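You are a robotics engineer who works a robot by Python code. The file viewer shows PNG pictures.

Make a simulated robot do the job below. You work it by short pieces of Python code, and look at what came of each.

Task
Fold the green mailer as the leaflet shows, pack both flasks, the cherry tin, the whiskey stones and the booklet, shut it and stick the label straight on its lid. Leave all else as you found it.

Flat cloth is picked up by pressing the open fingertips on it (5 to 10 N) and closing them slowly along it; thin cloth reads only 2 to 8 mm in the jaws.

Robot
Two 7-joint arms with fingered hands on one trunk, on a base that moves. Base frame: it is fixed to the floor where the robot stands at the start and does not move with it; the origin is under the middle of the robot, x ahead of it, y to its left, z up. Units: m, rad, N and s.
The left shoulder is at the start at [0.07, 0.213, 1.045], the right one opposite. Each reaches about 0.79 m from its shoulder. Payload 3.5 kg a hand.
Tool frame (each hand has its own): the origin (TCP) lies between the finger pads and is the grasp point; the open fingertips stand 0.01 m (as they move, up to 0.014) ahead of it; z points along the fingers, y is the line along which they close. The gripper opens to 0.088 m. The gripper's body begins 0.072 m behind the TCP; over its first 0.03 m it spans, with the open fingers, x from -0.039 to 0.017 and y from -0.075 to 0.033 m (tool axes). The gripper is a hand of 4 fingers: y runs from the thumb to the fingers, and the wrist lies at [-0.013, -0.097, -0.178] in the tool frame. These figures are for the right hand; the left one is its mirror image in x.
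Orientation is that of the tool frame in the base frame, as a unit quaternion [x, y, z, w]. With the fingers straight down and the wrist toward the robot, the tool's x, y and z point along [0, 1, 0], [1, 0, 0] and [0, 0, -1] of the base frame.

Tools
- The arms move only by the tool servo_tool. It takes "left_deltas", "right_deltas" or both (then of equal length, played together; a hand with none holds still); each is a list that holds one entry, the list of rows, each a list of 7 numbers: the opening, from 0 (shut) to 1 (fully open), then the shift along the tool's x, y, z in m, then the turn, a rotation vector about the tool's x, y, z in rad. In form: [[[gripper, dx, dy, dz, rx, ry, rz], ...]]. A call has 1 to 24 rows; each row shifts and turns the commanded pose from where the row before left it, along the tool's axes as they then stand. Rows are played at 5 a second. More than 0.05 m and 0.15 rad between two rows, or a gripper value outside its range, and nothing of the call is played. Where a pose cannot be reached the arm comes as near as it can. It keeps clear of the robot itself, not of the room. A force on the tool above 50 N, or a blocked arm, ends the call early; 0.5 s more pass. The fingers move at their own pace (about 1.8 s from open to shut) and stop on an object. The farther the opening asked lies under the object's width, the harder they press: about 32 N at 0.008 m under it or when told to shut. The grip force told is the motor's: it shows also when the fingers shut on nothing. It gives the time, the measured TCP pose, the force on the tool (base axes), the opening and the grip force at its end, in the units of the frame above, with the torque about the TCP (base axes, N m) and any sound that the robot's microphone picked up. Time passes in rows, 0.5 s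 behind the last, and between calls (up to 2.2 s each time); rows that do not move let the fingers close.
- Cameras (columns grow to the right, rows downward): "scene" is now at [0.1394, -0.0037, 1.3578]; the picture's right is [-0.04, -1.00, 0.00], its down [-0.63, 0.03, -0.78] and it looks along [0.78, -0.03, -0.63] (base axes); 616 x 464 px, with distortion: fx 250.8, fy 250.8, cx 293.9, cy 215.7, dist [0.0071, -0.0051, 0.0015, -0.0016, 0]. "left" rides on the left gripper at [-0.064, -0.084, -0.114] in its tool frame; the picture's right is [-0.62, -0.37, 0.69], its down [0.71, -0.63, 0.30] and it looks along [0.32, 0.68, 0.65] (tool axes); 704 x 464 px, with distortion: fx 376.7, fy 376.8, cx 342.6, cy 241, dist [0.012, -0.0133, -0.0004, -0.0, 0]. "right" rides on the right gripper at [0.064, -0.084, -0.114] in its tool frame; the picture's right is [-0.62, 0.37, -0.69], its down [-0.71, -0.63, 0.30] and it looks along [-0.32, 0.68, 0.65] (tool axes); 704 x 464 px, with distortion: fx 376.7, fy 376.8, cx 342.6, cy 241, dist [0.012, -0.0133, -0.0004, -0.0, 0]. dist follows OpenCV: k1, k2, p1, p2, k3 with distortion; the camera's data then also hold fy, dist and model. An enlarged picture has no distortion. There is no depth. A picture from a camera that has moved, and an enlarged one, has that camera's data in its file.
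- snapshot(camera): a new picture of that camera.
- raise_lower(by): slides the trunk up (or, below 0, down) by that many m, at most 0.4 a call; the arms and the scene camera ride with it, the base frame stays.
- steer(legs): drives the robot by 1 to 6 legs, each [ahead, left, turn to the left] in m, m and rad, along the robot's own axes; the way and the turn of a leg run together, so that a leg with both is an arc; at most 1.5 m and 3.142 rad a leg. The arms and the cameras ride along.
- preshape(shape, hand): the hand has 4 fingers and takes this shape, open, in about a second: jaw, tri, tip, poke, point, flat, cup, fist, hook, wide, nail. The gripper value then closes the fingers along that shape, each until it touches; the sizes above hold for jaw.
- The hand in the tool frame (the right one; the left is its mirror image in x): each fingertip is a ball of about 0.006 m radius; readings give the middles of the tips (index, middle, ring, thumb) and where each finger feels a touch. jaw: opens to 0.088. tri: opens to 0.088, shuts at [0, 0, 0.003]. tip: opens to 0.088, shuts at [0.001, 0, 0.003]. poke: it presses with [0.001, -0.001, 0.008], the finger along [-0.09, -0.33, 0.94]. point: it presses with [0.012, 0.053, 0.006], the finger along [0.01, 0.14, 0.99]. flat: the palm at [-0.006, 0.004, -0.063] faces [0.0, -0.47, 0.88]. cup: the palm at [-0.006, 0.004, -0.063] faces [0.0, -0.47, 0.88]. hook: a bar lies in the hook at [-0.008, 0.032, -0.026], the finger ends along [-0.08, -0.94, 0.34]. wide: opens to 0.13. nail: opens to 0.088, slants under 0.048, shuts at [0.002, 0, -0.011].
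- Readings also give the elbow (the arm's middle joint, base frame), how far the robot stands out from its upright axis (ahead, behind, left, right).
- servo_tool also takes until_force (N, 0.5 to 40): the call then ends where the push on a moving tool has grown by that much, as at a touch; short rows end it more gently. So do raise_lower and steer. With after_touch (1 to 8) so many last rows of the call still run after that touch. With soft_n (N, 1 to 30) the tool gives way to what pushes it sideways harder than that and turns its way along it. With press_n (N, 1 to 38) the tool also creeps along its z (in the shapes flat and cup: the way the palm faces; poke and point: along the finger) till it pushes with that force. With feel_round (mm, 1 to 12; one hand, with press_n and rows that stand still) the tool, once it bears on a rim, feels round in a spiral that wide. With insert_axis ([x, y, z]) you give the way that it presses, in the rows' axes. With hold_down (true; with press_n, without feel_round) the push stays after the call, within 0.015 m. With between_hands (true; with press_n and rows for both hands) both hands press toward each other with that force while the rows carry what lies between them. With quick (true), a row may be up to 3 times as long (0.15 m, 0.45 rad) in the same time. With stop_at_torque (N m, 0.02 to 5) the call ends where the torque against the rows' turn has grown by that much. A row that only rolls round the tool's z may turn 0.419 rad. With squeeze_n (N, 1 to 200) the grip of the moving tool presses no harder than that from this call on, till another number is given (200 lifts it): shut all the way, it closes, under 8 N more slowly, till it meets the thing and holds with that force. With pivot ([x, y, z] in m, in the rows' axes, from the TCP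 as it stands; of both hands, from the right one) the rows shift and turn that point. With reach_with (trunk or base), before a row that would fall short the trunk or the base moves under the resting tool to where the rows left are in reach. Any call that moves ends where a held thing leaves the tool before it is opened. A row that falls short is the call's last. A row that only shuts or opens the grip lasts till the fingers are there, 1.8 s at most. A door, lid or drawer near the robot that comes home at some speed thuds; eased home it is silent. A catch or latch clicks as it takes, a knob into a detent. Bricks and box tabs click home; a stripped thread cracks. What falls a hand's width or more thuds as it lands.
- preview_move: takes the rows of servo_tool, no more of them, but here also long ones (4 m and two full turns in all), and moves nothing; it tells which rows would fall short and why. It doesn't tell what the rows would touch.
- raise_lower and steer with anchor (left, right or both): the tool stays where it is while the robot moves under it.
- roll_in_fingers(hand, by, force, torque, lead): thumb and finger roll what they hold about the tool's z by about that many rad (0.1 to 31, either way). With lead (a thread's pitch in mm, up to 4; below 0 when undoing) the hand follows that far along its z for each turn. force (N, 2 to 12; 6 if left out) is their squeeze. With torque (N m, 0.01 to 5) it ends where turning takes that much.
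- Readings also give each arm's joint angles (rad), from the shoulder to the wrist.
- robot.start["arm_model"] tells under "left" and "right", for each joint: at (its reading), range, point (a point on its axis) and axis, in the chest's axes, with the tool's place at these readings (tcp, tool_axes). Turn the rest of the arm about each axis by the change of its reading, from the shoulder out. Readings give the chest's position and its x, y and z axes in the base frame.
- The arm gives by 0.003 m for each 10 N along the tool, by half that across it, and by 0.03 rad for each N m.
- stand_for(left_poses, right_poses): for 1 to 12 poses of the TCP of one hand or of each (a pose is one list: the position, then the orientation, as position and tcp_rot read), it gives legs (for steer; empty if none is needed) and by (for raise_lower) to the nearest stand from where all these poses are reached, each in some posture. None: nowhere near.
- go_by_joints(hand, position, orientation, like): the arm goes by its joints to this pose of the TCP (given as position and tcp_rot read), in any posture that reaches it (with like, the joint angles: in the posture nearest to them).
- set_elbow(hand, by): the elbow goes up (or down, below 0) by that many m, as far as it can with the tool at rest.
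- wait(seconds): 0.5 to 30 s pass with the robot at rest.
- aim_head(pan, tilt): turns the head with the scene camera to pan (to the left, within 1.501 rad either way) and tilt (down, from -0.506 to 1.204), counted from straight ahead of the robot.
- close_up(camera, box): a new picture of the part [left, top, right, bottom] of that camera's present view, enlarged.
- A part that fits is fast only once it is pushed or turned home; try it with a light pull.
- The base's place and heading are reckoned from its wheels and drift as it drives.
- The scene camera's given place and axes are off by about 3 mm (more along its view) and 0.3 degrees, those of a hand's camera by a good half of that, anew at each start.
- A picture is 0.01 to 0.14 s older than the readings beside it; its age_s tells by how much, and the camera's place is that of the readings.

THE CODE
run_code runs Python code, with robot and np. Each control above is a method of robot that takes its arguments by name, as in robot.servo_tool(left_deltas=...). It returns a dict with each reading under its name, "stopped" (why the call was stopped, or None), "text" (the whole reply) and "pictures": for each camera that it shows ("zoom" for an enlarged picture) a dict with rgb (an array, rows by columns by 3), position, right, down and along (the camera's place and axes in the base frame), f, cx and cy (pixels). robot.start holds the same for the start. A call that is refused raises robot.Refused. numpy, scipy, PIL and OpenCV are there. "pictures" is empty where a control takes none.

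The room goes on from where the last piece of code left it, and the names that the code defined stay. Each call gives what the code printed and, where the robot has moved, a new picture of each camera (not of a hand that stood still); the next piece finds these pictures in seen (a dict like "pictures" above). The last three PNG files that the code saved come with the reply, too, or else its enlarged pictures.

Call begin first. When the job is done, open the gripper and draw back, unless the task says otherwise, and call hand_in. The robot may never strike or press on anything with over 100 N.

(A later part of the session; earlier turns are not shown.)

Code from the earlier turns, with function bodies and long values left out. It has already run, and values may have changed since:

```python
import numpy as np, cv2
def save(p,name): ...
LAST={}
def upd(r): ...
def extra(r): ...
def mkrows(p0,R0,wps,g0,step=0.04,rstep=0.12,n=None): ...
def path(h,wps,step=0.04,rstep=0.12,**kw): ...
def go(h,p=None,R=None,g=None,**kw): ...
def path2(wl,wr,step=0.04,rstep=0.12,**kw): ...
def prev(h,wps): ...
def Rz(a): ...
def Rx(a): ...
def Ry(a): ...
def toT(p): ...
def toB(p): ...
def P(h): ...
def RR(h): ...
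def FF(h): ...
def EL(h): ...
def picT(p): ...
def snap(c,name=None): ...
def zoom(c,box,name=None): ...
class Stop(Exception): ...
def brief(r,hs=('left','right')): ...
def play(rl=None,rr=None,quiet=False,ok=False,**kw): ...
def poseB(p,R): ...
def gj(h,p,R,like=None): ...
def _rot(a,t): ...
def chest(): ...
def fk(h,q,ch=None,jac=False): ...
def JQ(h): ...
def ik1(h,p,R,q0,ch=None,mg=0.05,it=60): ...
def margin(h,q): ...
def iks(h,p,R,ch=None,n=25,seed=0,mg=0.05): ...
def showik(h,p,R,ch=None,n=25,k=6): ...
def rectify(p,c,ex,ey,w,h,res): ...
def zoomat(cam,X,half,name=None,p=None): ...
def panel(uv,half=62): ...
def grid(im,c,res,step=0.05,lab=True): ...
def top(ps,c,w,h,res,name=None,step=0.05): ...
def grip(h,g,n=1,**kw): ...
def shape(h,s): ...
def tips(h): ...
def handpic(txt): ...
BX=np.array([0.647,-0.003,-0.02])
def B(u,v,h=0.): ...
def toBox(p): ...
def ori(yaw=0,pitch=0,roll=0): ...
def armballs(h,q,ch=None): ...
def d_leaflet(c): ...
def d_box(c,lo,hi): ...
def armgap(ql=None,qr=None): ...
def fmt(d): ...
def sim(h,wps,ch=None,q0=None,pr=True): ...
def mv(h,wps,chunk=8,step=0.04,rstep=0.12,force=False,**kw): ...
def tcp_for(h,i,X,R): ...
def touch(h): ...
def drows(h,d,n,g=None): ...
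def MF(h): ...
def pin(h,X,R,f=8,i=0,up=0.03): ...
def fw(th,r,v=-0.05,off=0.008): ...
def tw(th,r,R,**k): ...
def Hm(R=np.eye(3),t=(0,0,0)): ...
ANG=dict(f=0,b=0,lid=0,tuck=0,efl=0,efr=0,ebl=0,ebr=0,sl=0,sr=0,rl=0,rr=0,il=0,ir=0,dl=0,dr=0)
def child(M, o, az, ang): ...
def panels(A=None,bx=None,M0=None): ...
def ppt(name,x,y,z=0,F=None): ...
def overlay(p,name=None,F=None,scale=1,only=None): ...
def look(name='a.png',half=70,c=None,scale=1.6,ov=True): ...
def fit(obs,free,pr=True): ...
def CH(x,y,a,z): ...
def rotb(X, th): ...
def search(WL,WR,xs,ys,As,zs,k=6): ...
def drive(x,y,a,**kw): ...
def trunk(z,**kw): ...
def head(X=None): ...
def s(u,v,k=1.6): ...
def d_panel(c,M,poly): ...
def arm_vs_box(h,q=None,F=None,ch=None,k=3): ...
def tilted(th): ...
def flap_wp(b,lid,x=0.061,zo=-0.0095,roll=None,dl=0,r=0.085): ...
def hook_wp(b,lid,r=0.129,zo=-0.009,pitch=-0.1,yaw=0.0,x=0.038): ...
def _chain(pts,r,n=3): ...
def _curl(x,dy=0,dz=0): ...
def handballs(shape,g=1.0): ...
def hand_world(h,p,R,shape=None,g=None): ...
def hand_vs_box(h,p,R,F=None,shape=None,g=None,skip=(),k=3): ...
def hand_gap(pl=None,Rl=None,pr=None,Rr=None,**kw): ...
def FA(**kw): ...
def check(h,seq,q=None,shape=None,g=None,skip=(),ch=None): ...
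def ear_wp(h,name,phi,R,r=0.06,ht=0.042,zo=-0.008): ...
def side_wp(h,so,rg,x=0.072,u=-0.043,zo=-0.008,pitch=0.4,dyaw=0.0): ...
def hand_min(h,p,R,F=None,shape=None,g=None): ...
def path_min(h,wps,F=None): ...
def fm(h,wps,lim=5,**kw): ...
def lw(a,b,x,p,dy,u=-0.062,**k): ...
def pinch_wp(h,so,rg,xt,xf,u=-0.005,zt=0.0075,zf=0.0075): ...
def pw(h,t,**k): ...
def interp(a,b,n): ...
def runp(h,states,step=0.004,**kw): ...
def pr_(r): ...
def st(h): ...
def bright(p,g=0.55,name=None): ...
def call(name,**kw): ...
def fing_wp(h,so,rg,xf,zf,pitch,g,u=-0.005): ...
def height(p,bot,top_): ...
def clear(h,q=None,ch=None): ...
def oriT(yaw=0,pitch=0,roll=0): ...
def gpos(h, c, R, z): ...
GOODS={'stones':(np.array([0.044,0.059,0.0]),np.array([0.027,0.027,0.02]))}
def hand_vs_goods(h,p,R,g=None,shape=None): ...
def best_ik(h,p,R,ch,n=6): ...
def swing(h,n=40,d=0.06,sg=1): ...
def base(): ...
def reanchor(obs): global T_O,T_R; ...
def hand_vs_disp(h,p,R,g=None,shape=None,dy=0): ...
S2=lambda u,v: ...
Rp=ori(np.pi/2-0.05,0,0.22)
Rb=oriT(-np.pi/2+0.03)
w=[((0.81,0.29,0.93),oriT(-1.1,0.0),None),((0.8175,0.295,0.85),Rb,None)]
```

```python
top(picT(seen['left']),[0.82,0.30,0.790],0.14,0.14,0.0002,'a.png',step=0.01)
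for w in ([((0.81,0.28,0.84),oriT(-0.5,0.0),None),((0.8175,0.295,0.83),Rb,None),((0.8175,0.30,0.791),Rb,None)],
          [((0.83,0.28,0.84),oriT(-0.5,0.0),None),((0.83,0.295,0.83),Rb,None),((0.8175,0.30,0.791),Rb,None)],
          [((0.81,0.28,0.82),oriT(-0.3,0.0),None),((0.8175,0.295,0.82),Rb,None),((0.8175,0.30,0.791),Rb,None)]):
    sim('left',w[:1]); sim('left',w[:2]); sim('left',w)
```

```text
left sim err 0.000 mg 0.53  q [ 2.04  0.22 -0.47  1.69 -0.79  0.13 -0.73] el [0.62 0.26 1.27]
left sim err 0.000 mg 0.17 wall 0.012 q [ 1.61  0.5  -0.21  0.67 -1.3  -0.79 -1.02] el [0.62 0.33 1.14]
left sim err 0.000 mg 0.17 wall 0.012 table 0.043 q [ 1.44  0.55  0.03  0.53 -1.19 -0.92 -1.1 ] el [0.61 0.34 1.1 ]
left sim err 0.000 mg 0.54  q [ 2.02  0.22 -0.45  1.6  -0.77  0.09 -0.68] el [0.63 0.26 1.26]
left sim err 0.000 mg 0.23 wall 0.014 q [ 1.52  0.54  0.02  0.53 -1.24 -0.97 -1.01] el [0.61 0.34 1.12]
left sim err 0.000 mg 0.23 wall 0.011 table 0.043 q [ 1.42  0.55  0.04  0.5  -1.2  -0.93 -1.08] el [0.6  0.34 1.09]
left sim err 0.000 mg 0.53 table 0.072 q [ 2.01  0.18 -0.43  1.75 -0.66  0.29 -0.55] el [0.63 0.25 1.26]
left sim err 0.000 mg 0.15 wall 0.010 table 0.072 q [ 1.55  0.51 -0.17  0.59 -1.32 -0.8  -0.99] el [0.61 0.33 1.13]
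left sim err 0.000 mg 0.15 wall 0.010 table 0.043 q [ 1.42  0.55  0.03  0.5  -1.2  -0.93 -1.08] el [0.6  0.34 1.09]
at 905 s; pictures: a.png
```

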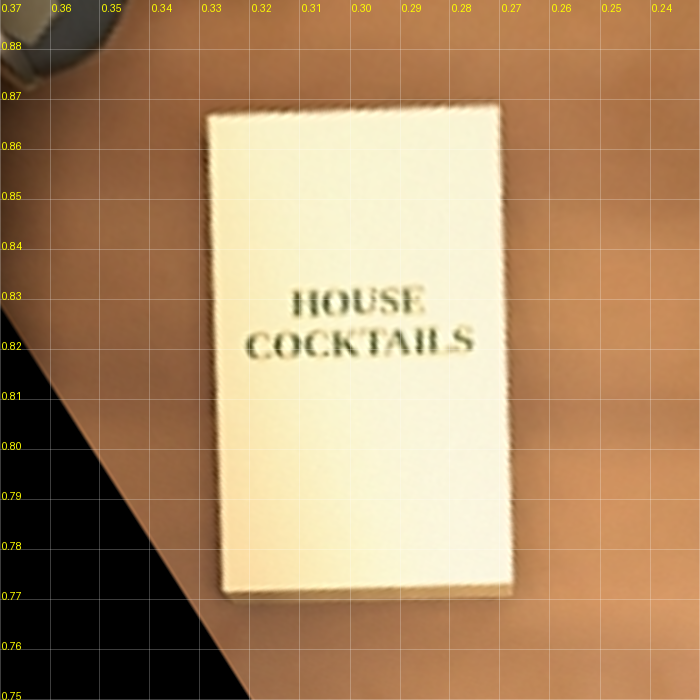

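```python
Rb=oriT(0.03,0,0)
fm('left',[((0.82,0.295,0.90),Rb,None)])
shape('left','wide'); print(np.array(LAST['left_fingertips']),LAST['left_grip_width'])
grip('left',0.72,n=2); print(np.array(LAST['left_fingertips']),LAST['left_grip_width'])
grip('left',0.87,n=2); print(np.array(LAST['left_fingertips']),LAST['left_grip_width'])
mv('left',[((0.82,0.295,0.83),Rb,None)]); print(arm_vs_box('left'))
pl=snap('left'); top(pl,[0.82,0.30,0.790],0.14,0.14,0.0002,'a.png',step=0.01)
```

```text
L p [0.8194 0.2939 0.9015] z [ 0.01 -0.   -1.  ] y [1.   0.03 0.01] F [ 0.1  0.6 -0.1] w 0.077 gf 0.0 el [0.6  0.21 1.33]
   q [ 2.26  0.03 -0.48  1.9  -0.48  0.26 -0.15] 
   min dl-C:81 C/C:491
[[-0.0051  0.0704 -0.0117]
 [ 0.0091  0.0693 -0.0091]
 [ 0.0232  0.0669 -0.0112]
 [ 0.0005 -0.0703 -0.0121]] 0.1285
L p [0.8195 0.2939 0.9017] z [ 0. -0. -1.] y [1.   0.03 0.  ] F [0.2 0.1 0.6] w 0.0953 gf 0.0 el [0.6  0.21 1.33]
[[-0.0051  0.0519  0.0009]
 [ 0.0094  0.0516  0.0019]
 [ 0.0229  0.0534 -0.0017]
 [ 0.     -0.0526  0.0001]] 0.0953
L p [0.8195 0.2939 0.9017] z [ 0. -0. -1.] y [1.   0.03 0.  ] F [ 0.4  0.9 -0.1] w 0.1127 gf 0.1 el [0.6  0.21 1.33]
[[-0.0045  0.0616 -0.0052]
 [ 0.0096  0.0619 -0.0042]
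 [ 0.0225  0.0634 -0.0074]
 [-0.0006 -0.0621 -0.0068]] 0.1127
L p [0.8192 0.2934 0.8288] z [-0.   -0.01 -1.  ] y [ 1.    0.03 -0.01] F [ 0.2 -0.3  0. ] w 0.1138 gf 0.2 el [0.63 0.22 1.27]
   q [ 2.05  0.08 -0.42  1.8  -0.44  0.38 -0.15] 
dl:0.077(b16) lid:0.126(b16) tuck:0.139(b7)
at 911 s; pictures: scene, left, a.png
```

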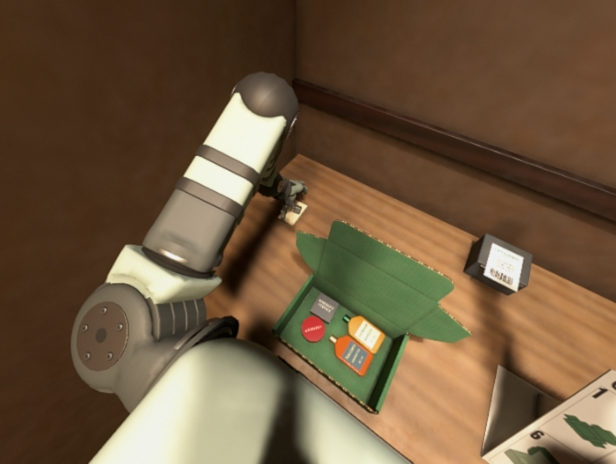

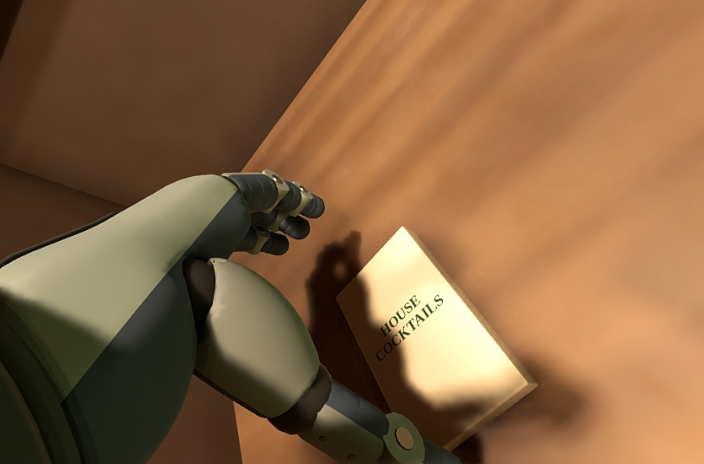

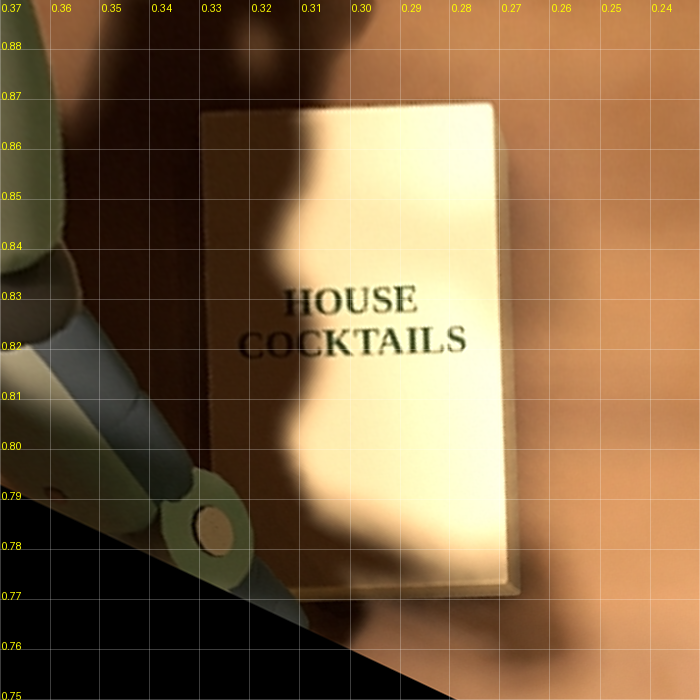

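```python
Rb=oriT(0.032,0.012,0)
go('left',(0.8205,0.297,0.805),Rb,g=0.84,step=0.012,quiet=True)
go('left',(0.8205,0.297,0.7878),Rb,step=0.004,until_force=3); print(tips('left'))
grip('left',0,n=4,squeeze_n=10); print(touch('left')); print(tips('left'))
go('left',P('left')+[0,0,0.04],step=0.008); print(touch('left'))
```

```text
L p [0.822  0.2957 0.7896] z [ 0.01 -0.   -1.  ] y [1.   0.03 0.01] F [ 0.1  0.2 -0.3] w 0.1096 gf 0.0 el [0.64 0.23 1.24]
[[0.8815 0.2931 0.7943]
 [0.8818 0.3057 0.7932]
 [0.8826 0.3205 0.7963]
 [0.7609 0.2937 0.7936]]
L p [0.8221 0.2965 0.7918] z [ 0.01 -0.   -1.  ] y [1.   0.03 0.01] F [0.6 0.4 2.7] w 0.09 gf 10.6 el [0.64 0.23 1.24]
[[-0.0048, 0.0449, -0.0006], [0.0091, 0.0449, 0.0031], [0.0219, 0.0447, -0.0011], [-0.0007, -0.0494, -0.0017]]
[[0.8719 0.2928 0.79  ]
 [0.8707 0.3075 0.7883]
 [0.8694 0.3211 0.7932]
 [0.7679 0.2949 0.7906]]
L p [0.8207 0.2952 0.8292] z [ 0.01  0.   -1.  ] y [1.   0.03 0.01] F [ 0.2 -0.3 -0.8] w 0.0889 gf 10.1 el [0.63 0.22 1.27]
[[-0.0049, 0.0453, 0.0002], [0.0094, 0.0446, 0.0038], [0.0237, 0.0448, 0.0003], [-0.0007, -0.0498, -0.0007]]
at 917 s; pictures: scene, left
```

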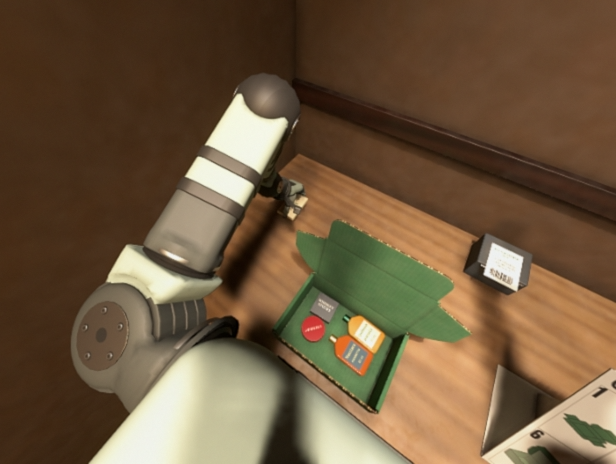

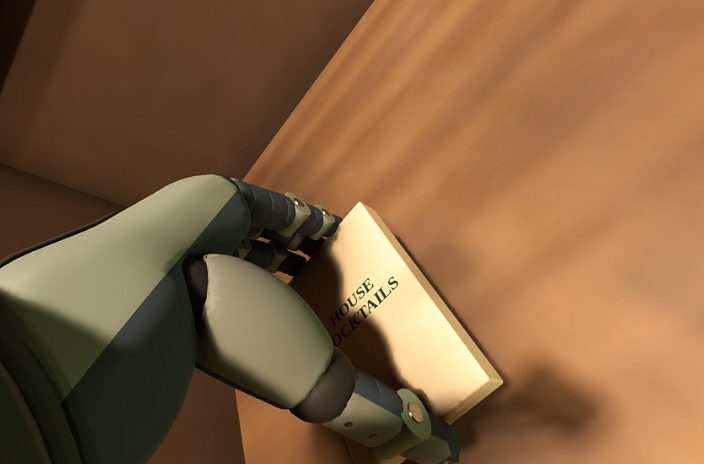

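```python
p1=snap('left'); call('wait',seconds=2); print(MF('left'),LAST['left_grip_width'],touch('left')); p2=snap('left')
print(np.abs(p1['rgb'][180:460,320:520].astype(int)-p2['rgb'][180:460,320:520]).mean())
z=zoomat('scene',P('left'),22); save(z,'a.png')
zz=zoom('left',[280,170,580,368],'b.png')
```

```text
[ 0.2432 -0.0941 -0.53  ] 0.0892 [[-0.0052, 0.0454, 0.0009], [0.009, 0.0452, 0.0038], [0.0225, 0.045, 0.0001], [0.0005, -0.0491, -0.0004]]
5.010773809523809
at 919 s; pictures: scene, a.png, b.png
```

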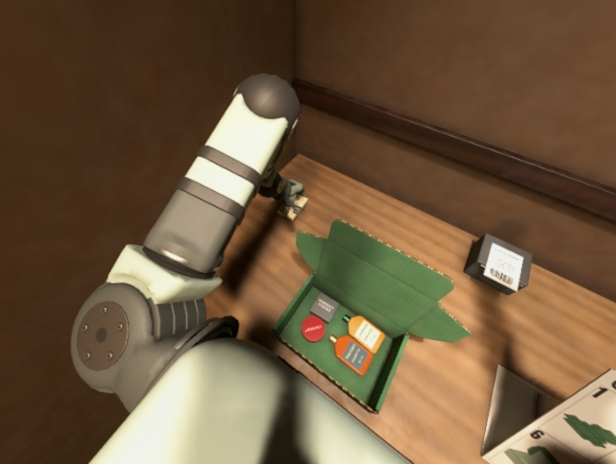

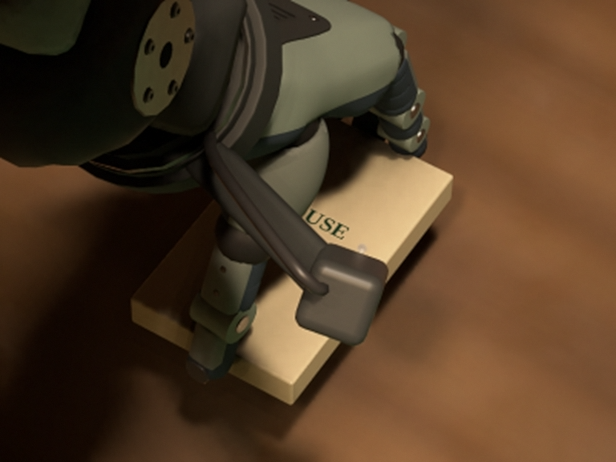

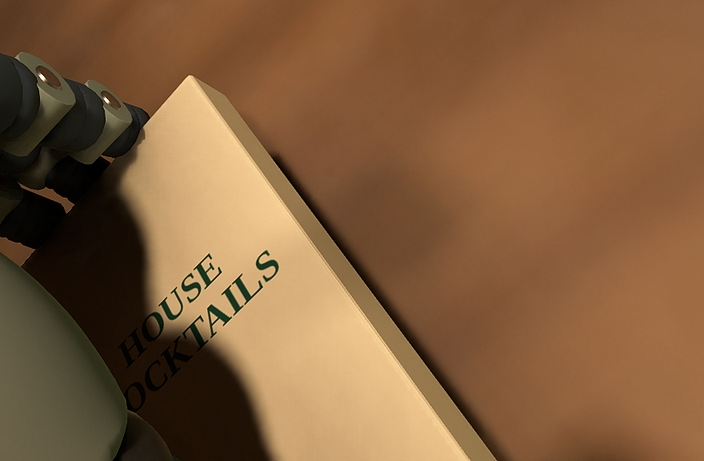

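```python
mv('left',[((0.80,0.315,0.90),Rb,None)],step=0.02)
for x in (0.2,0.15,0.1,0.02):
    c=CH(x,-0.025,0.0,1.16); print(x,fmt(clear('left',None,c)),arm_vs_box('left',ch=c,k=1),'|',fmt(clear('right',None,c)),arm_vs_box('right',ch=c,k=1))
drive(0.02,-0.025,base()[2]); brief(LAST); print(touch('left'))
head(); z=look('a.png',half=50)
```

```text
L p [0.8009 0.3142 0.9003] z [ 0.02  0.   -1.  ] y [1.   0.04 0.02] F [ 0.3 -0.4 -0.6] w 0.0892 gf 9.5 el [0.6  0.22 1.33]
   q [ 2.26  0.08 -0.54  1.95 -0.53  0.3  -0.23] 
0.2  dl:0.064(b16) |  tuck:0.221(b15)
0.15  dl:0.091(b16) |  tuck:0.222(b15)
0.1  dl:0.124(b15) |  tuck:0.232(b15)
0.02  dl:0.155(b15) |  tuck:0.266(b15)
base [ 0.0161 -0.0234 -0.0154] None []
L p [0.5321 0.3153 0.9001] z [ 0.02  0.   -1.  ] y [1.   0.03 0.02] F [ 0.6 -0.9 -1.1] w 0.0875 gf 10.3 el [0.33 0.22 1.33]
R p [ 0.4997 -0.2702  1.2012] z [ 0.46  0.13 -0.88] y [0.85 0.22 0.48] F [ 0.2 -1.   0.2] w 0.029 gf 0.1 el [ 0.12 -0.5   1.29]
[[-0.0044, 0.0437, 0.0019], [0.0093, 0.0437, 0.0033], [0.0228, 0.0437, 0.0007], [-0.0003, -0.051, -0.0014]]
at 925 s; pictures: scene, right, left, a.png
```

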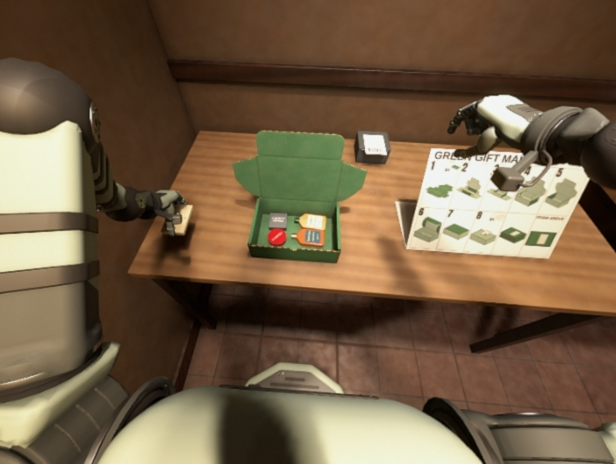

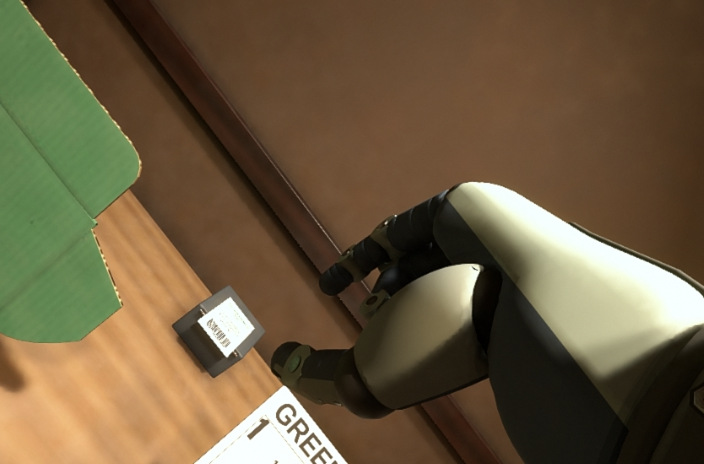

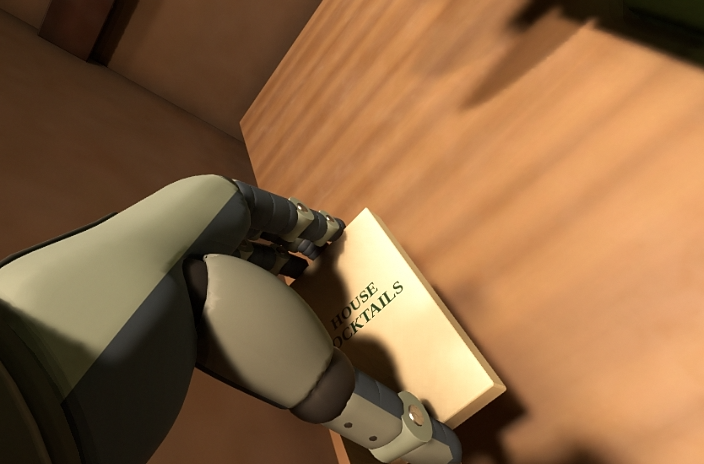

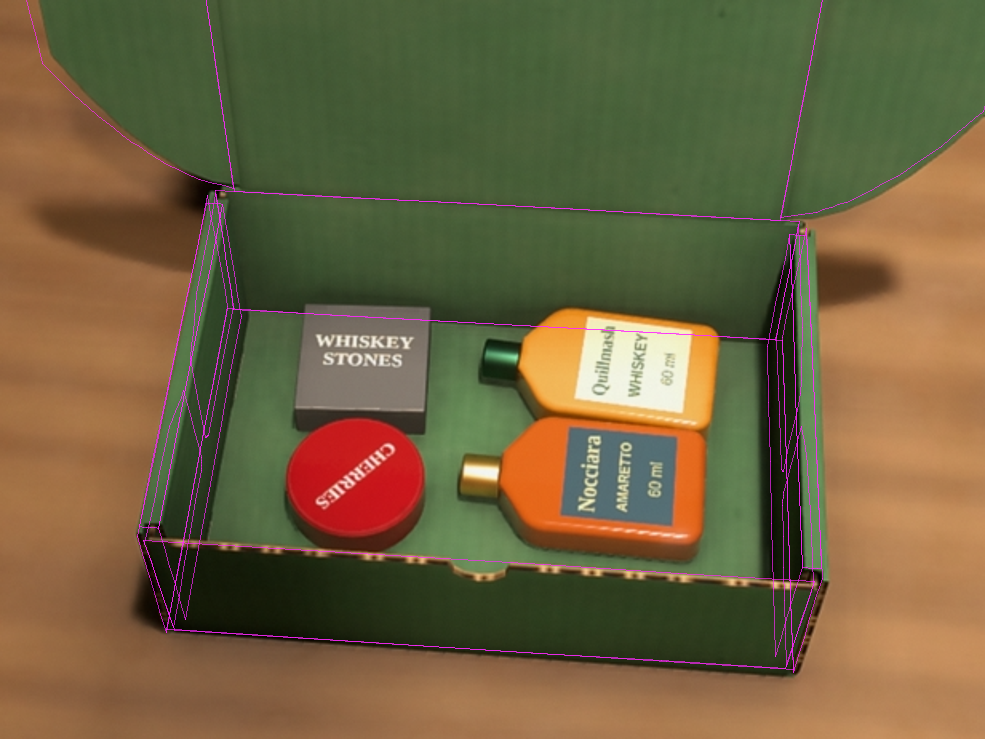

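```python
R=ori(-np.pi/2,0.012,0)
w=[((0.53,0.20,0.915),ori(-0.6,0.012),None),(B(0.005,0.03,0.125),ori(-1.4,0.012),None),(B(0.015,-0.004,0.09),R,None),(B(0.015,-0.004,0.05),R,None)]
sim('left',w); fm('left',w,chunk=24); print(touch('left'))
go('left',B(0.015,-0.004,0.024),R,step=0.004,until_force=2.0); print(toBox(P('left')),touch('left'))
z=look('a.png',half=45,ov=False)
```

```text
left sim err 0.000 mg 0.24  q [ 1.74 -0.15 -0.16  0.94 -0.96 -0.45 -0.85] el [0.38 0.15 1.18]
L p [ 0.5725 -0.0091  0.8327] z [ 0.   -0.01 -1.  ] y [-0.02 -1.    0.01] F [-0.4 -0.1 -0.3] w 0.0894 gf 10.5 el [0.39 0.15 1.18]
   q [ 1.75 -0.14 -0.15  0.96 -0.95 -0.45 -0.87] 
   min lid-W2:17 P00/Itip:336
[[-0.0046, 0.0451, 0.0022], [0.01, 0.0442, 0.0039], [0.0233, 0.0448, -0.0005], [-0.0005, -0.0495, -0.0003]]
L p [ 0.5757 -0.0071  0.8146] z [-0.   -0.01 -1.  ] y [-0.02 -1.    0.01] F [-0.3 -0.2  1. ] w 0.0905 gf 9.8 el [0.38 0.15 1.17]
  !! stopped in row 7 (left hand): the force on the tool changed by as much as was asked; the commanded pose now lies on the row's line, as far along as the tool got []
[ 0.0168 -0.0033  0.0316] [[-0.0043, 0.0452, 0.001], [0.0091, 0.0455, 0.0041], [0.0225, 0.0446, 0.0011], [-0.0002, -0.0499, -0.001]]
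at 930 s; pictures: scene, left, a.png
```

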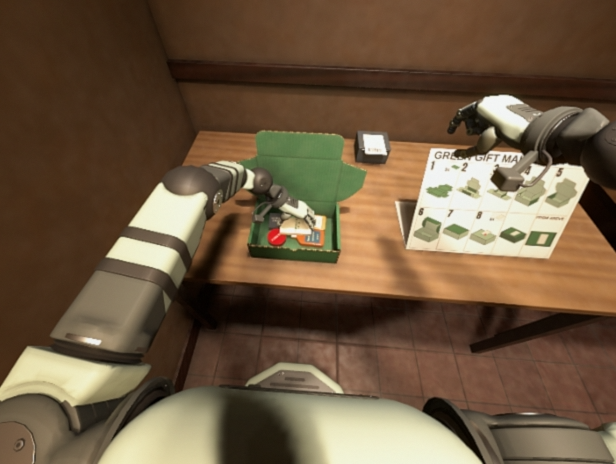

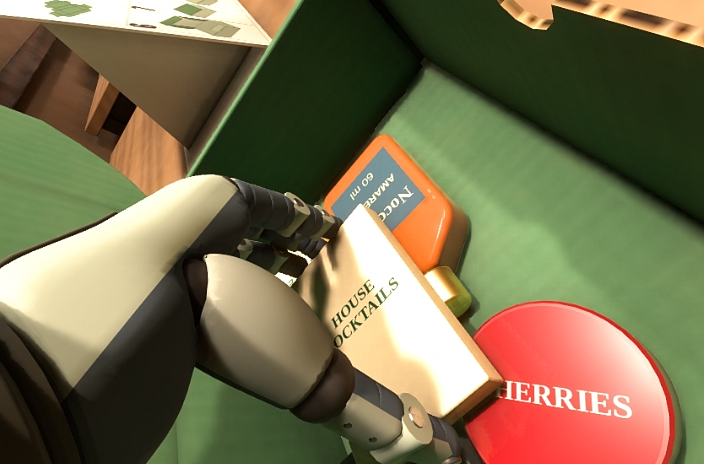

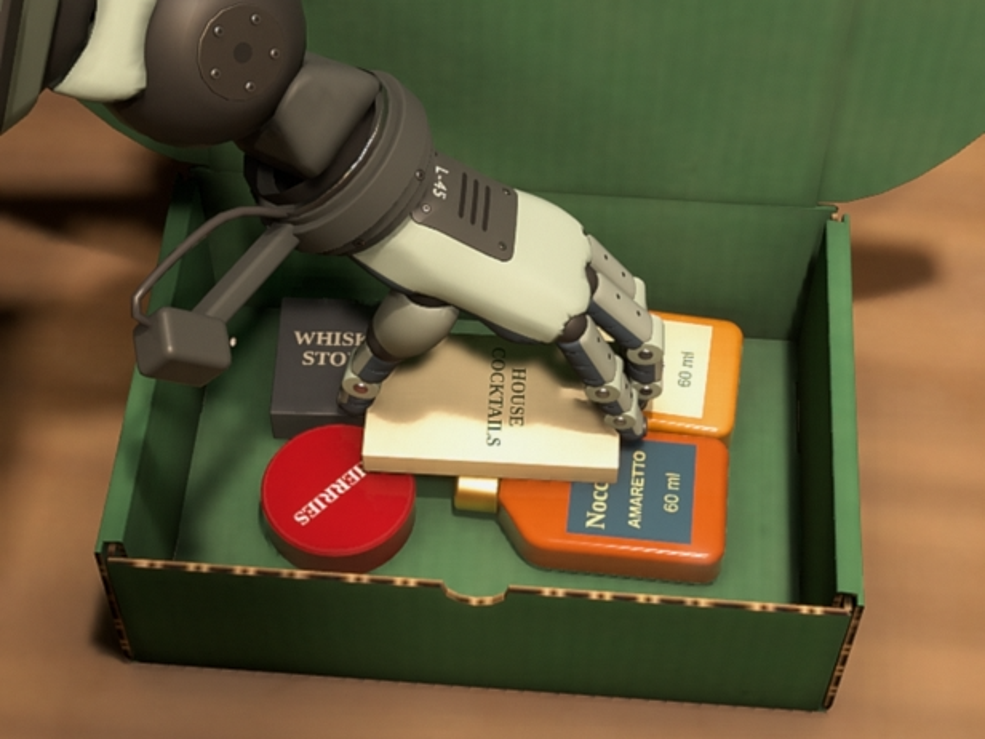

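```python
grip('left',0.86,n=3); print(touch('left'))
go('left',P('left')+[0,0,0.03],step=0.012,quiet=True)
fm('left',[(B(0.0,0.0,0.125),R,None),((0.49,0.22,0.99),ori(-0.7),None)])
shape('left','jaw')
z=look('a.png',half=75,ov=True,c=B(0.04,0,0.13))
z2=look('b.png',half=45,ov=False)
```

```text
L p [ 0.5748 -0.0068  0.8144] z [-0.   -0.01 -1.  ] y [-0.02 -1.    0.01] F [-0.7 -0.4 -0.8] w 0.1127 gf 0.1 el [0.38 0.15 1.17]
None
L p [0.49   0.2196 0.9882] z [ 0.   -0.01 -1.  ] y [ 0.75 -0.66  0.01] F [0.3 0.6 0.2] w 0.1127 gf 0.0 el [0.28 0.21 1.39]
   q [ 2.51  0.01 -0.58  2.04 -0.92 -0.12 -0.83] 
   min tuck-W2:20 P00/Itip:313
at 937 s; pictures: scene, left, a.png, b.png
```

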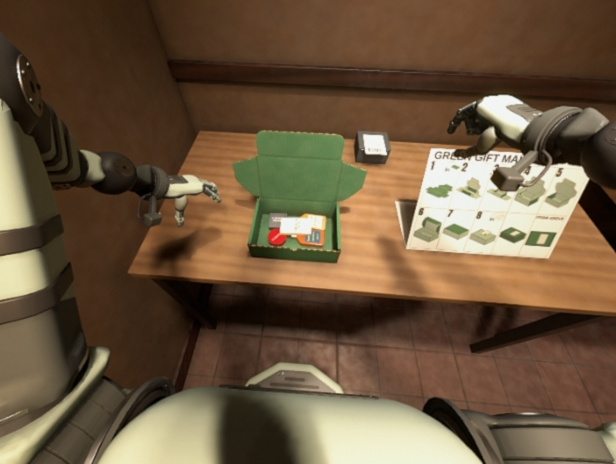

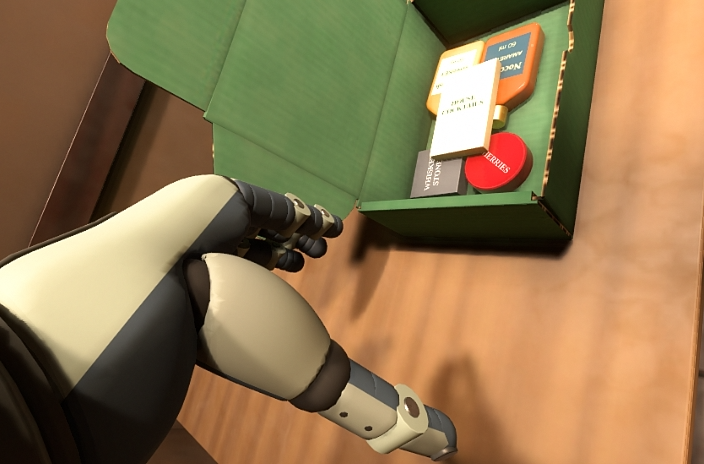

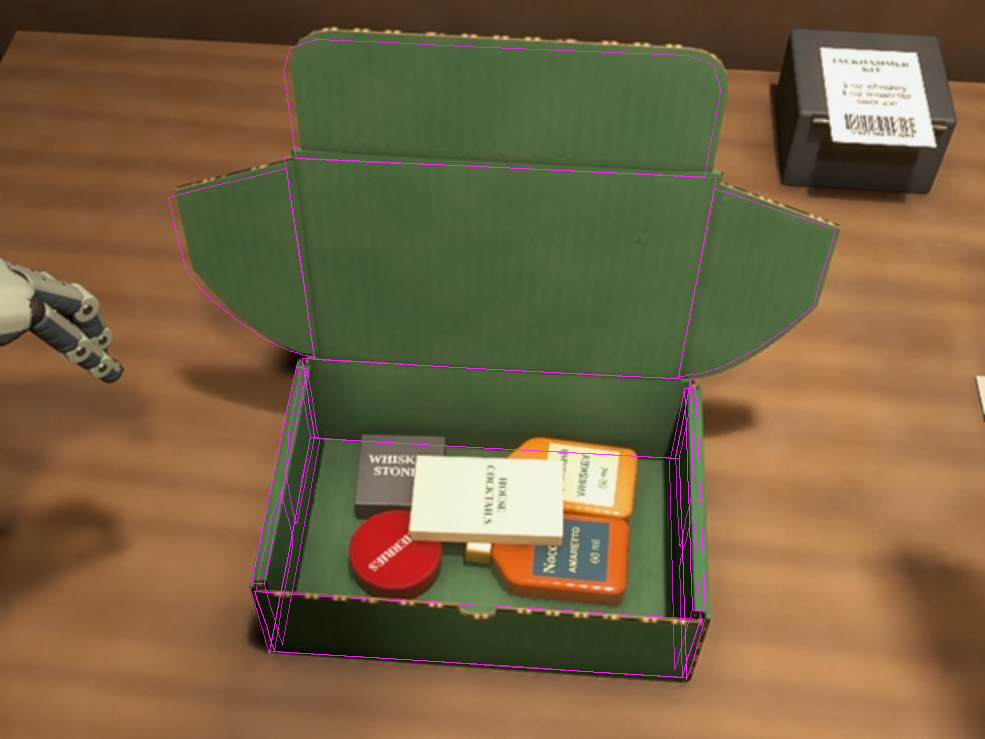

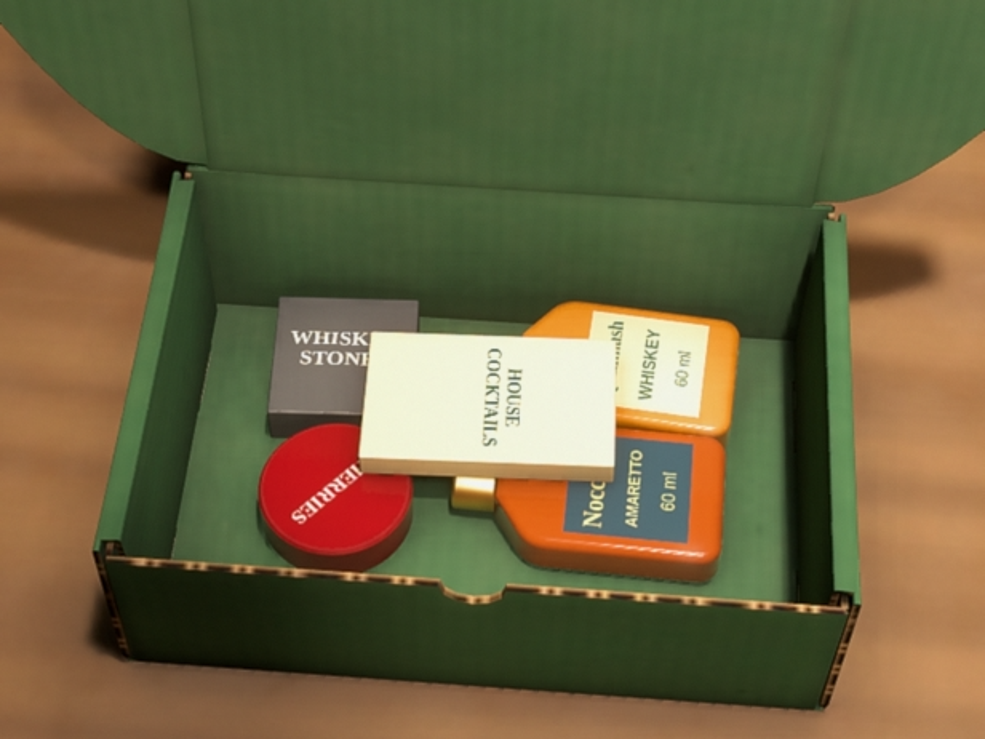

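```python
GOODS['book']=(np.array([0.017,-0.004,0.0]),np.array([0.029,0.048,0.031]))
pl=picT(seen['left'])
zz=zoomat('scene',B(0.08,0,0.2),60); overlay(zz,'a.png',scale=1.6); overlay(pl,'b.png',scale=1.6)
IT=np.array([0.0112,0.0535,0.0])
def flap_wp(h,al,lam,yaw,pit=0.1,x=0.048,r=0.068,gap=0.0063,roll=0):
    n='d'+h[0]; sg=1 if h=='right' else -1; F=FA(**{n:al,'lid':lam}); R=ori(sg*yaw,pit,sg*roll)
    X=ppt(n,x,sg*r,-gap,F=F); return (X-R@(IT*[sg,1,1]),R,None),F
def lamf(al,r=0.068,x=0.048): return np.degrees(0.17*min(max(al,0)/32,1)/x*np.cos(np.radians(al))*r/0.47)
for bx,by,cz in [(0.10,-0.03,1.16),(0.15,-0.03,1.2),(0.18,-0.03,1.24)]:
    ch=CH(bx,by,0,cz); print('---',bx,by,cz)
    for h in('right','left'):
        seq=[('%s %d'%(h[0],al),)+flap_wp(h,al,lamf(al),yw,gap=0.0075) for al,yw in((-10,1.55),(0,1.55),(32,1.4),(60,1.3),(95,1.2))]
        q0=np.array([2.0,0.5,0.3,1.3,0,-0.6,-1.3])
        check(h,seq,q=q0,shape='point',g=1.0,ch=ch,skip=('Itip','I8'))
        q,e=ik1(h,B(0.005,0,0.04),ori(0.4 if h=='right' else -0.4),np.array([2,0,0.3,1.7,0,0,0.]),ch,0.02); print('  pin e%.0f mg%.2f'%(e*1000,margin(h,q)),q.round(2),arm_vs_box(h,q,FA(lid=25),ch))
```

```text
--- 0.1 -0.03 1.16
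r -10 e0 mg0.90 el [ 0.42 -0.37  1.23] leaf -0.005 | dr-I2:-6 lid-I7:42 tuck-I2:78 | Itip/I8:367
r 0 e0 mg0.92 el [ 0.42 -0.38  1.24] leaf 0.001 | dr-I2:-3 lid-I7:42 tuck-I2:79 | Itip/I8:366
r 32 e0 mg0.79 el [ 0.39 -0.41  1.28] leaf 0.049 | dr-I7:3 lid-I7:41 rr-I7:67 | Itip/I8:349
r 60 e0 mg0.71 el [ 0.38 -0.41  1.29] leaf 0.073 | dr-I6:3 lid-I7:41 rr-I7:64 | Itip/I8:333
r 95 e0 mg0.65 el [ 0.38 -0.4   1.3 ]  | dr-I6:2 lid-I6:43 tuck-R0:60 | Itip/I8:307
  pin e0 mg0.05 [ 2.1  -0.36  0.43  1.86  0.27  0.43  0.1 ] lid:0.014(b15) b:0.032(b15) tuck:0.049(b12)
l -10 e0 mg0.87 el [0.42 0.33 1.21]  | dl-I2:-6 lid-I7:42 tuck-I2:78 | I3/Itip:504
l 0 e0 mg0.90 el [0.42 0.33 1.22]  | dl-I2:-3 lid-I7:42 tuck-I2:79 | I3/Itip:503
l 32 e0 mg0.81 el [0.38 0.36 1.27] wall 0.080 | dl-I7:3 lid-I7:41 rl-I7:67 | I3/Itip:494
l 60 e0 mg0.73 el [0.37 0.36 1.28] wall 0.076 | dl-I6:3 lid-I7:41 rl-I7:64 | I3/Itip:479
l 95 e0 mg0.69 el [0.37 0.36 1.3 ]  | dl-I6:2 lid-I6:43 tuck-R0:60 | I3/Itip:450
  pin e0 mg0.18 [ 2.11 -0.22  0.33  1.96  0.11  0.5  -0.1 ] lid:0.014(b15) b:0.032(b15) tuck:0.042(b10)
--- 0.15 -0.03 1.2
r -10 e0 mg0.95 el [ 0.46 -0.39  1.28] leaf -0.005 | dr-I2:-6 lid-I7:42 tuck-I2:78 | Itip/I8:367
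r 0 e0 mg0.95 el [ 0.46 -0.39  1.29] leaf 0.001 | dr-I2:-3 lid-I7:42 tuck-I2:79 | Itip/I8:366
r 32 e0 mg0.66 el [ 0.43 -0.42  1.31] leaf 0.049 | dr-I7:3 lid-I7:41 rr-I7:67 | Itip/I8:349
r 60 e0 mg0.54 el [ 0.43 -0.42  1.32] leaf 0.073 | dr-I6:3 lid-I7:41 rr-I7:64 | Itip/I8:333
r 95 e0 mg0.47 el [ 0.43 -0.41  1.33]  | dr-I6:2 lid-I6:43 tuck-R0:60 | Itip/I8:307
  pin e0 mg0.02 [ 1.97 -0.38  0.49  1.94  0.41  0.61  0.18] lid:0.014(b15) b:0.032(b15) tuck:0.039(b10)
l -10 e0 mg1.00 el [0.46 0.34 1.27]  | dl-I2:-6 lid-I7:42 tuck-I2:78 | I3/Itip:504
l 0 e0 mg0.99 el [0.46 0.35 1.27]  | dl-I2:-3 lid-I7:42 tuck-I2:79 | I3/Itip:503
l 32 e0 mg0.79 el [0.42 0.37 1.3 ] wall 0.066 | dl-I7:3 lid-I7:41 rl-I7:67 | I3/Itip:494
l 60 e0 mg0.65 el [0.41 0.38 1.31] wall 0.061 | dl-I6:3 lid-I7:41 rl-I7:64 | I3/Itip:479
l 95 e0 mg0.56 el [0.41 0.37 1.32] wall 0.067 | dl-I6:2 lid-I6:43 tuck-R0:60 | I3/Itip:450
  pin e0 mg0.13 [ 1.99 -0.27  0.34  2.05  0.19  0.7  -0.03] lid:0.014(b15) tuck:0.029(b10) b:0.032(b15)
--- 0.18 -0.03 1.24
r -10 e0 mg0.97 el [ 0.49 -0.39  1.31] leaf -0.005 | dr-I2:-6 lid-I7:42 tuck-I2:78 | Itip/I8:367
r 0 e0 mg0.94 el [ 0.49 -0.4   1.31] leaf 0.001 | dr-I2:-3 lid-I7:42 tuck-I2:79 | Itip/I8:366
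r 32 e0 mg0.61 el [ 0.47 -0.42  1.33] leaf 0.049 | dr-I7:3 lid-I7:41 rr-I7:67 | Itip/I8:349
r 60 e0 mg0.49 el [ 0.46 -0.43  1.33] leaf 0.073 | dr-I6:3 lid-I7:41 rr-I7:64 | Itip/I8:333
r 95 e0 mg0.42 el [ 0.47 -0.42  1.34]  | dr-I6:2 lid-I6:43 tuck-R0:60 | Itip/I8:307
  pin e0 mg0.02 [ 1.8  -0.38  0.5   1.91  0.52  0.73  0.2 ] lid:0.014(b15) tuck:0.032(b10) b:0.032(b15)
l -10 e0 mg1.02 el [0.49 0.35 1.3 ]  | dl-I2:-6 lid-I7:42 tuck-I2:78 | I3/Itip:504
l 0 e0 mg1.02 el [0.48 0.35 1.3 ]  | dl-I2:-3 lid-I7:42 tuck-I2:79 | I3/Itip:503
l 32 e0 mg0.73 el [0.46 0.38 1.33] wall 0.059 | dl-I7:3 lid-I7:41 rl-I7:67 | I3/Itip:494
l 60 e0 mg0.60 el [0.45 0.38 1.33] wall 0.054 | dl-I6:3 lid-I7:41 rl-I7:64 | I3/Itip:479
l 95 e0 mg0.51 el [0.45 0.38 1.34] wall 0.059 | dl-I6:2 lid-I6:43 tuck-R0:60 | I3/Itip:450
  pin e0 mg0.11 [ 1.84 -0.3   0.34  2.03  0.25  0.83  0.  ] lid:0.014(b15) tuck:0.021(b10) b:0.032(b15)
at 937 s; pictures: a.png, b.png
```

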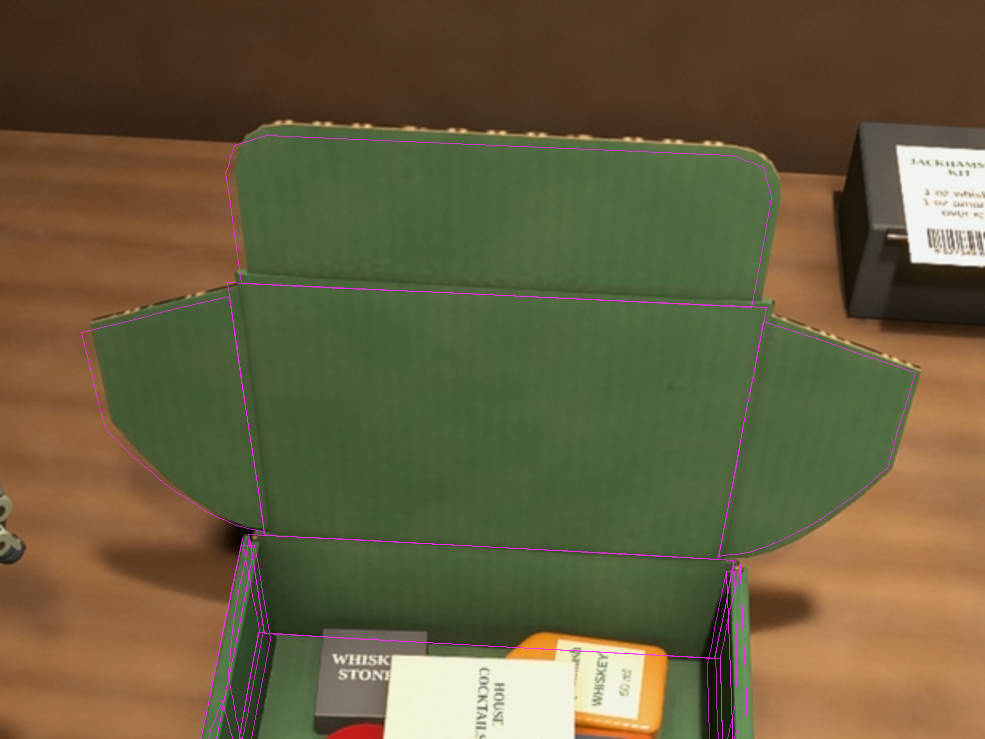

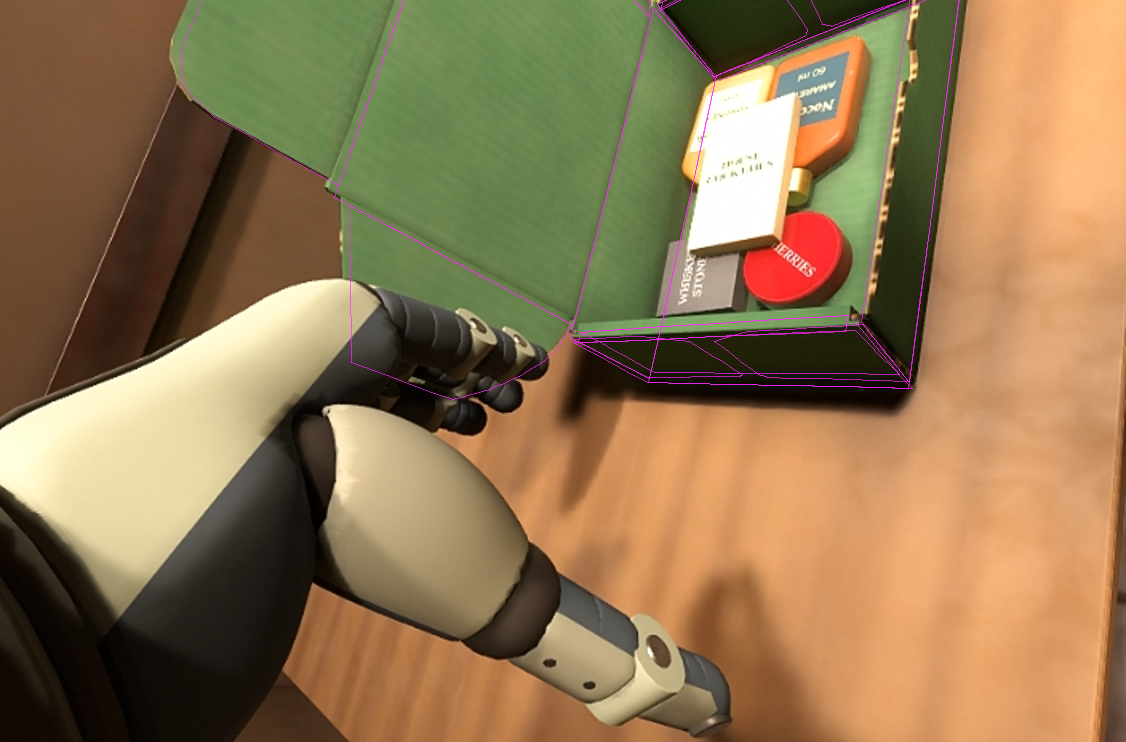

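```python
src=open('lib11.py').read()
s2=src[src.index('def panels'):src.index('def ppt')].replace("rect(.157,.114)","rect(.159,.114)").replace("(.157,0)","(.159,0)")
exec(s2); open('lib19.py','w').write(s2)
fit([(zz,s(237,272),'lid',(.159,.114)),(zz,s(773,301),'lid',(.159,-.114)),(zz,s(91,323),'dl',(.069,-.126)),(zz,s(920,370),'dr',(.069,.126)),(zz,s(268,534),'b',(.078,.114)),(zz,s(720,557),'b',(.078,-.114)),
     (pl,s(326,185),'lid',(.159,.114)),(pl,s(573,324),'b',(.078,.122))],['x','y','yaw','lid','b'])
ch=CH(0.10,-0.03,0,1.16); res=[]
skipI=tuple('I%d'%i for i in range(5,9))+('Itip',)
for yaw in (0.9,1.1,1.3,1.5):
  for pit in (-0.2,0,0.2):
    for ro in (-0.2,0,0.2,0.4):
        w,F=flap_wp('right',0,0,yaw,pit,x=0.058,r=0.085,gap=0.0075,roll=ro)
        q,e=ik1('right',w[0],w[1],np.array([2.0,0.5,0.3,1.3,0,-0.6,-1.3]),ch,0.02)
        t=hand_vs_box('right',w[0],w[1],F,'point',1.0,skipI,k=1)
        res.append((clear('right',q,ch)['leaf'],yaw,pit,ro,t,e,margin('right',q)))
for r_ in sorted(res,reverse=True):
    if float(r_[4].split(':')[1])>=1: print('%.3f'%r_[0],r_[1:5],'e%.0f mg%.2f'%(r_[5]*1000,r_[6]))
```

```text
BX [ 0.5633 -0.0068 -0.0242] {'lid': np.float64(-3.9), 'b': np.float64(90.0)} res mm [0.2 1.3 1.5 1.5 1.9 3.  2.6 5.4]
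0.051 (0.9, -0.2, 0.2, 'dr-Ttip:3') e0 mg0.71
0.037 (1.1, -0.2, 0.2, 'dr-Ttip:4') e0 mg0.77
0.028 (1.1, 0, 0.2, 'dr-I3:1') e0 mg0.80
0.028 (1.5, -0.2, 0.2, 'dr-I4:5') e0 mg0.72
0.028 (1.3, -0.2, 0.2, 'dr-Ttip:5') e0 mg0.78
0.025 (0.9, 0.2, 0.4, 'dr-I4:1') e0 mg0.89
0.023 (0.9, 0, 0.4, 'dr-I4:4') e0 mg0.85
0.022 (1.5, -0.2, 0.4, 'dr-I4:11') e0 mg0.49
0.021 (0.9, -0.2, 0.4, 'dr-Ttip:5') e0 mg0.85
0.009 (1.3, 0, 0.2, 'dr-I3:4') e0 mg0.89
0.008 (1.3, -0.2, 0.4, 'dr-Ttip:9') e0 mg0.70
0.007 (1.1, -0.2, 0.4, 'dr-Ttip:6') e0 mg0.85
0.002 (1.1, 0, 0.4, 'dr-I4:6') e0 mg0.94
0.001 (1.1, 0.2, 0.4, 'dr-I4:4') e0 mg1.00
-0.001 (1.3, 0.2, 0.2, 'dr-I4:2') e0 mg0.98
-0.003 (1.5, 0, 0.2, 'dr-I3:6') e0 mg0.85
-0.011 (1.5, 0, 0.4, 'dr-I4:10') e0 mg0.55
-0.016 (1.3, 0, 0.4, 'dr-I4:8') e0 mg0.80
-0.022 (1.3, 0.2, 0.4, 'dr-I4:7') e0 mg0.89
-0.024 (1.5, 0.2, 0.2, 'dr-I4:4') e0 mg0.85
-0.034 (1.5, 0.2, 0.4, 'dr-I4:9') e0 mg0.60
at 937 s; pictures: none, as the robot has not moved
```

```python
BX[:]=[0.559,-0.0035,-0.02]; ANG.update(b=87,lid=-0.5)
za=look('a.png',half=62,c=B(0.02,0,0.11),scale=2)
pl=snap('left'); zl=zoom('left',[190,0,620,283]); overlay(zl,'b.png',scale=1.8)
```

```text
at 937 s; pictures: a.png, b.png
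```

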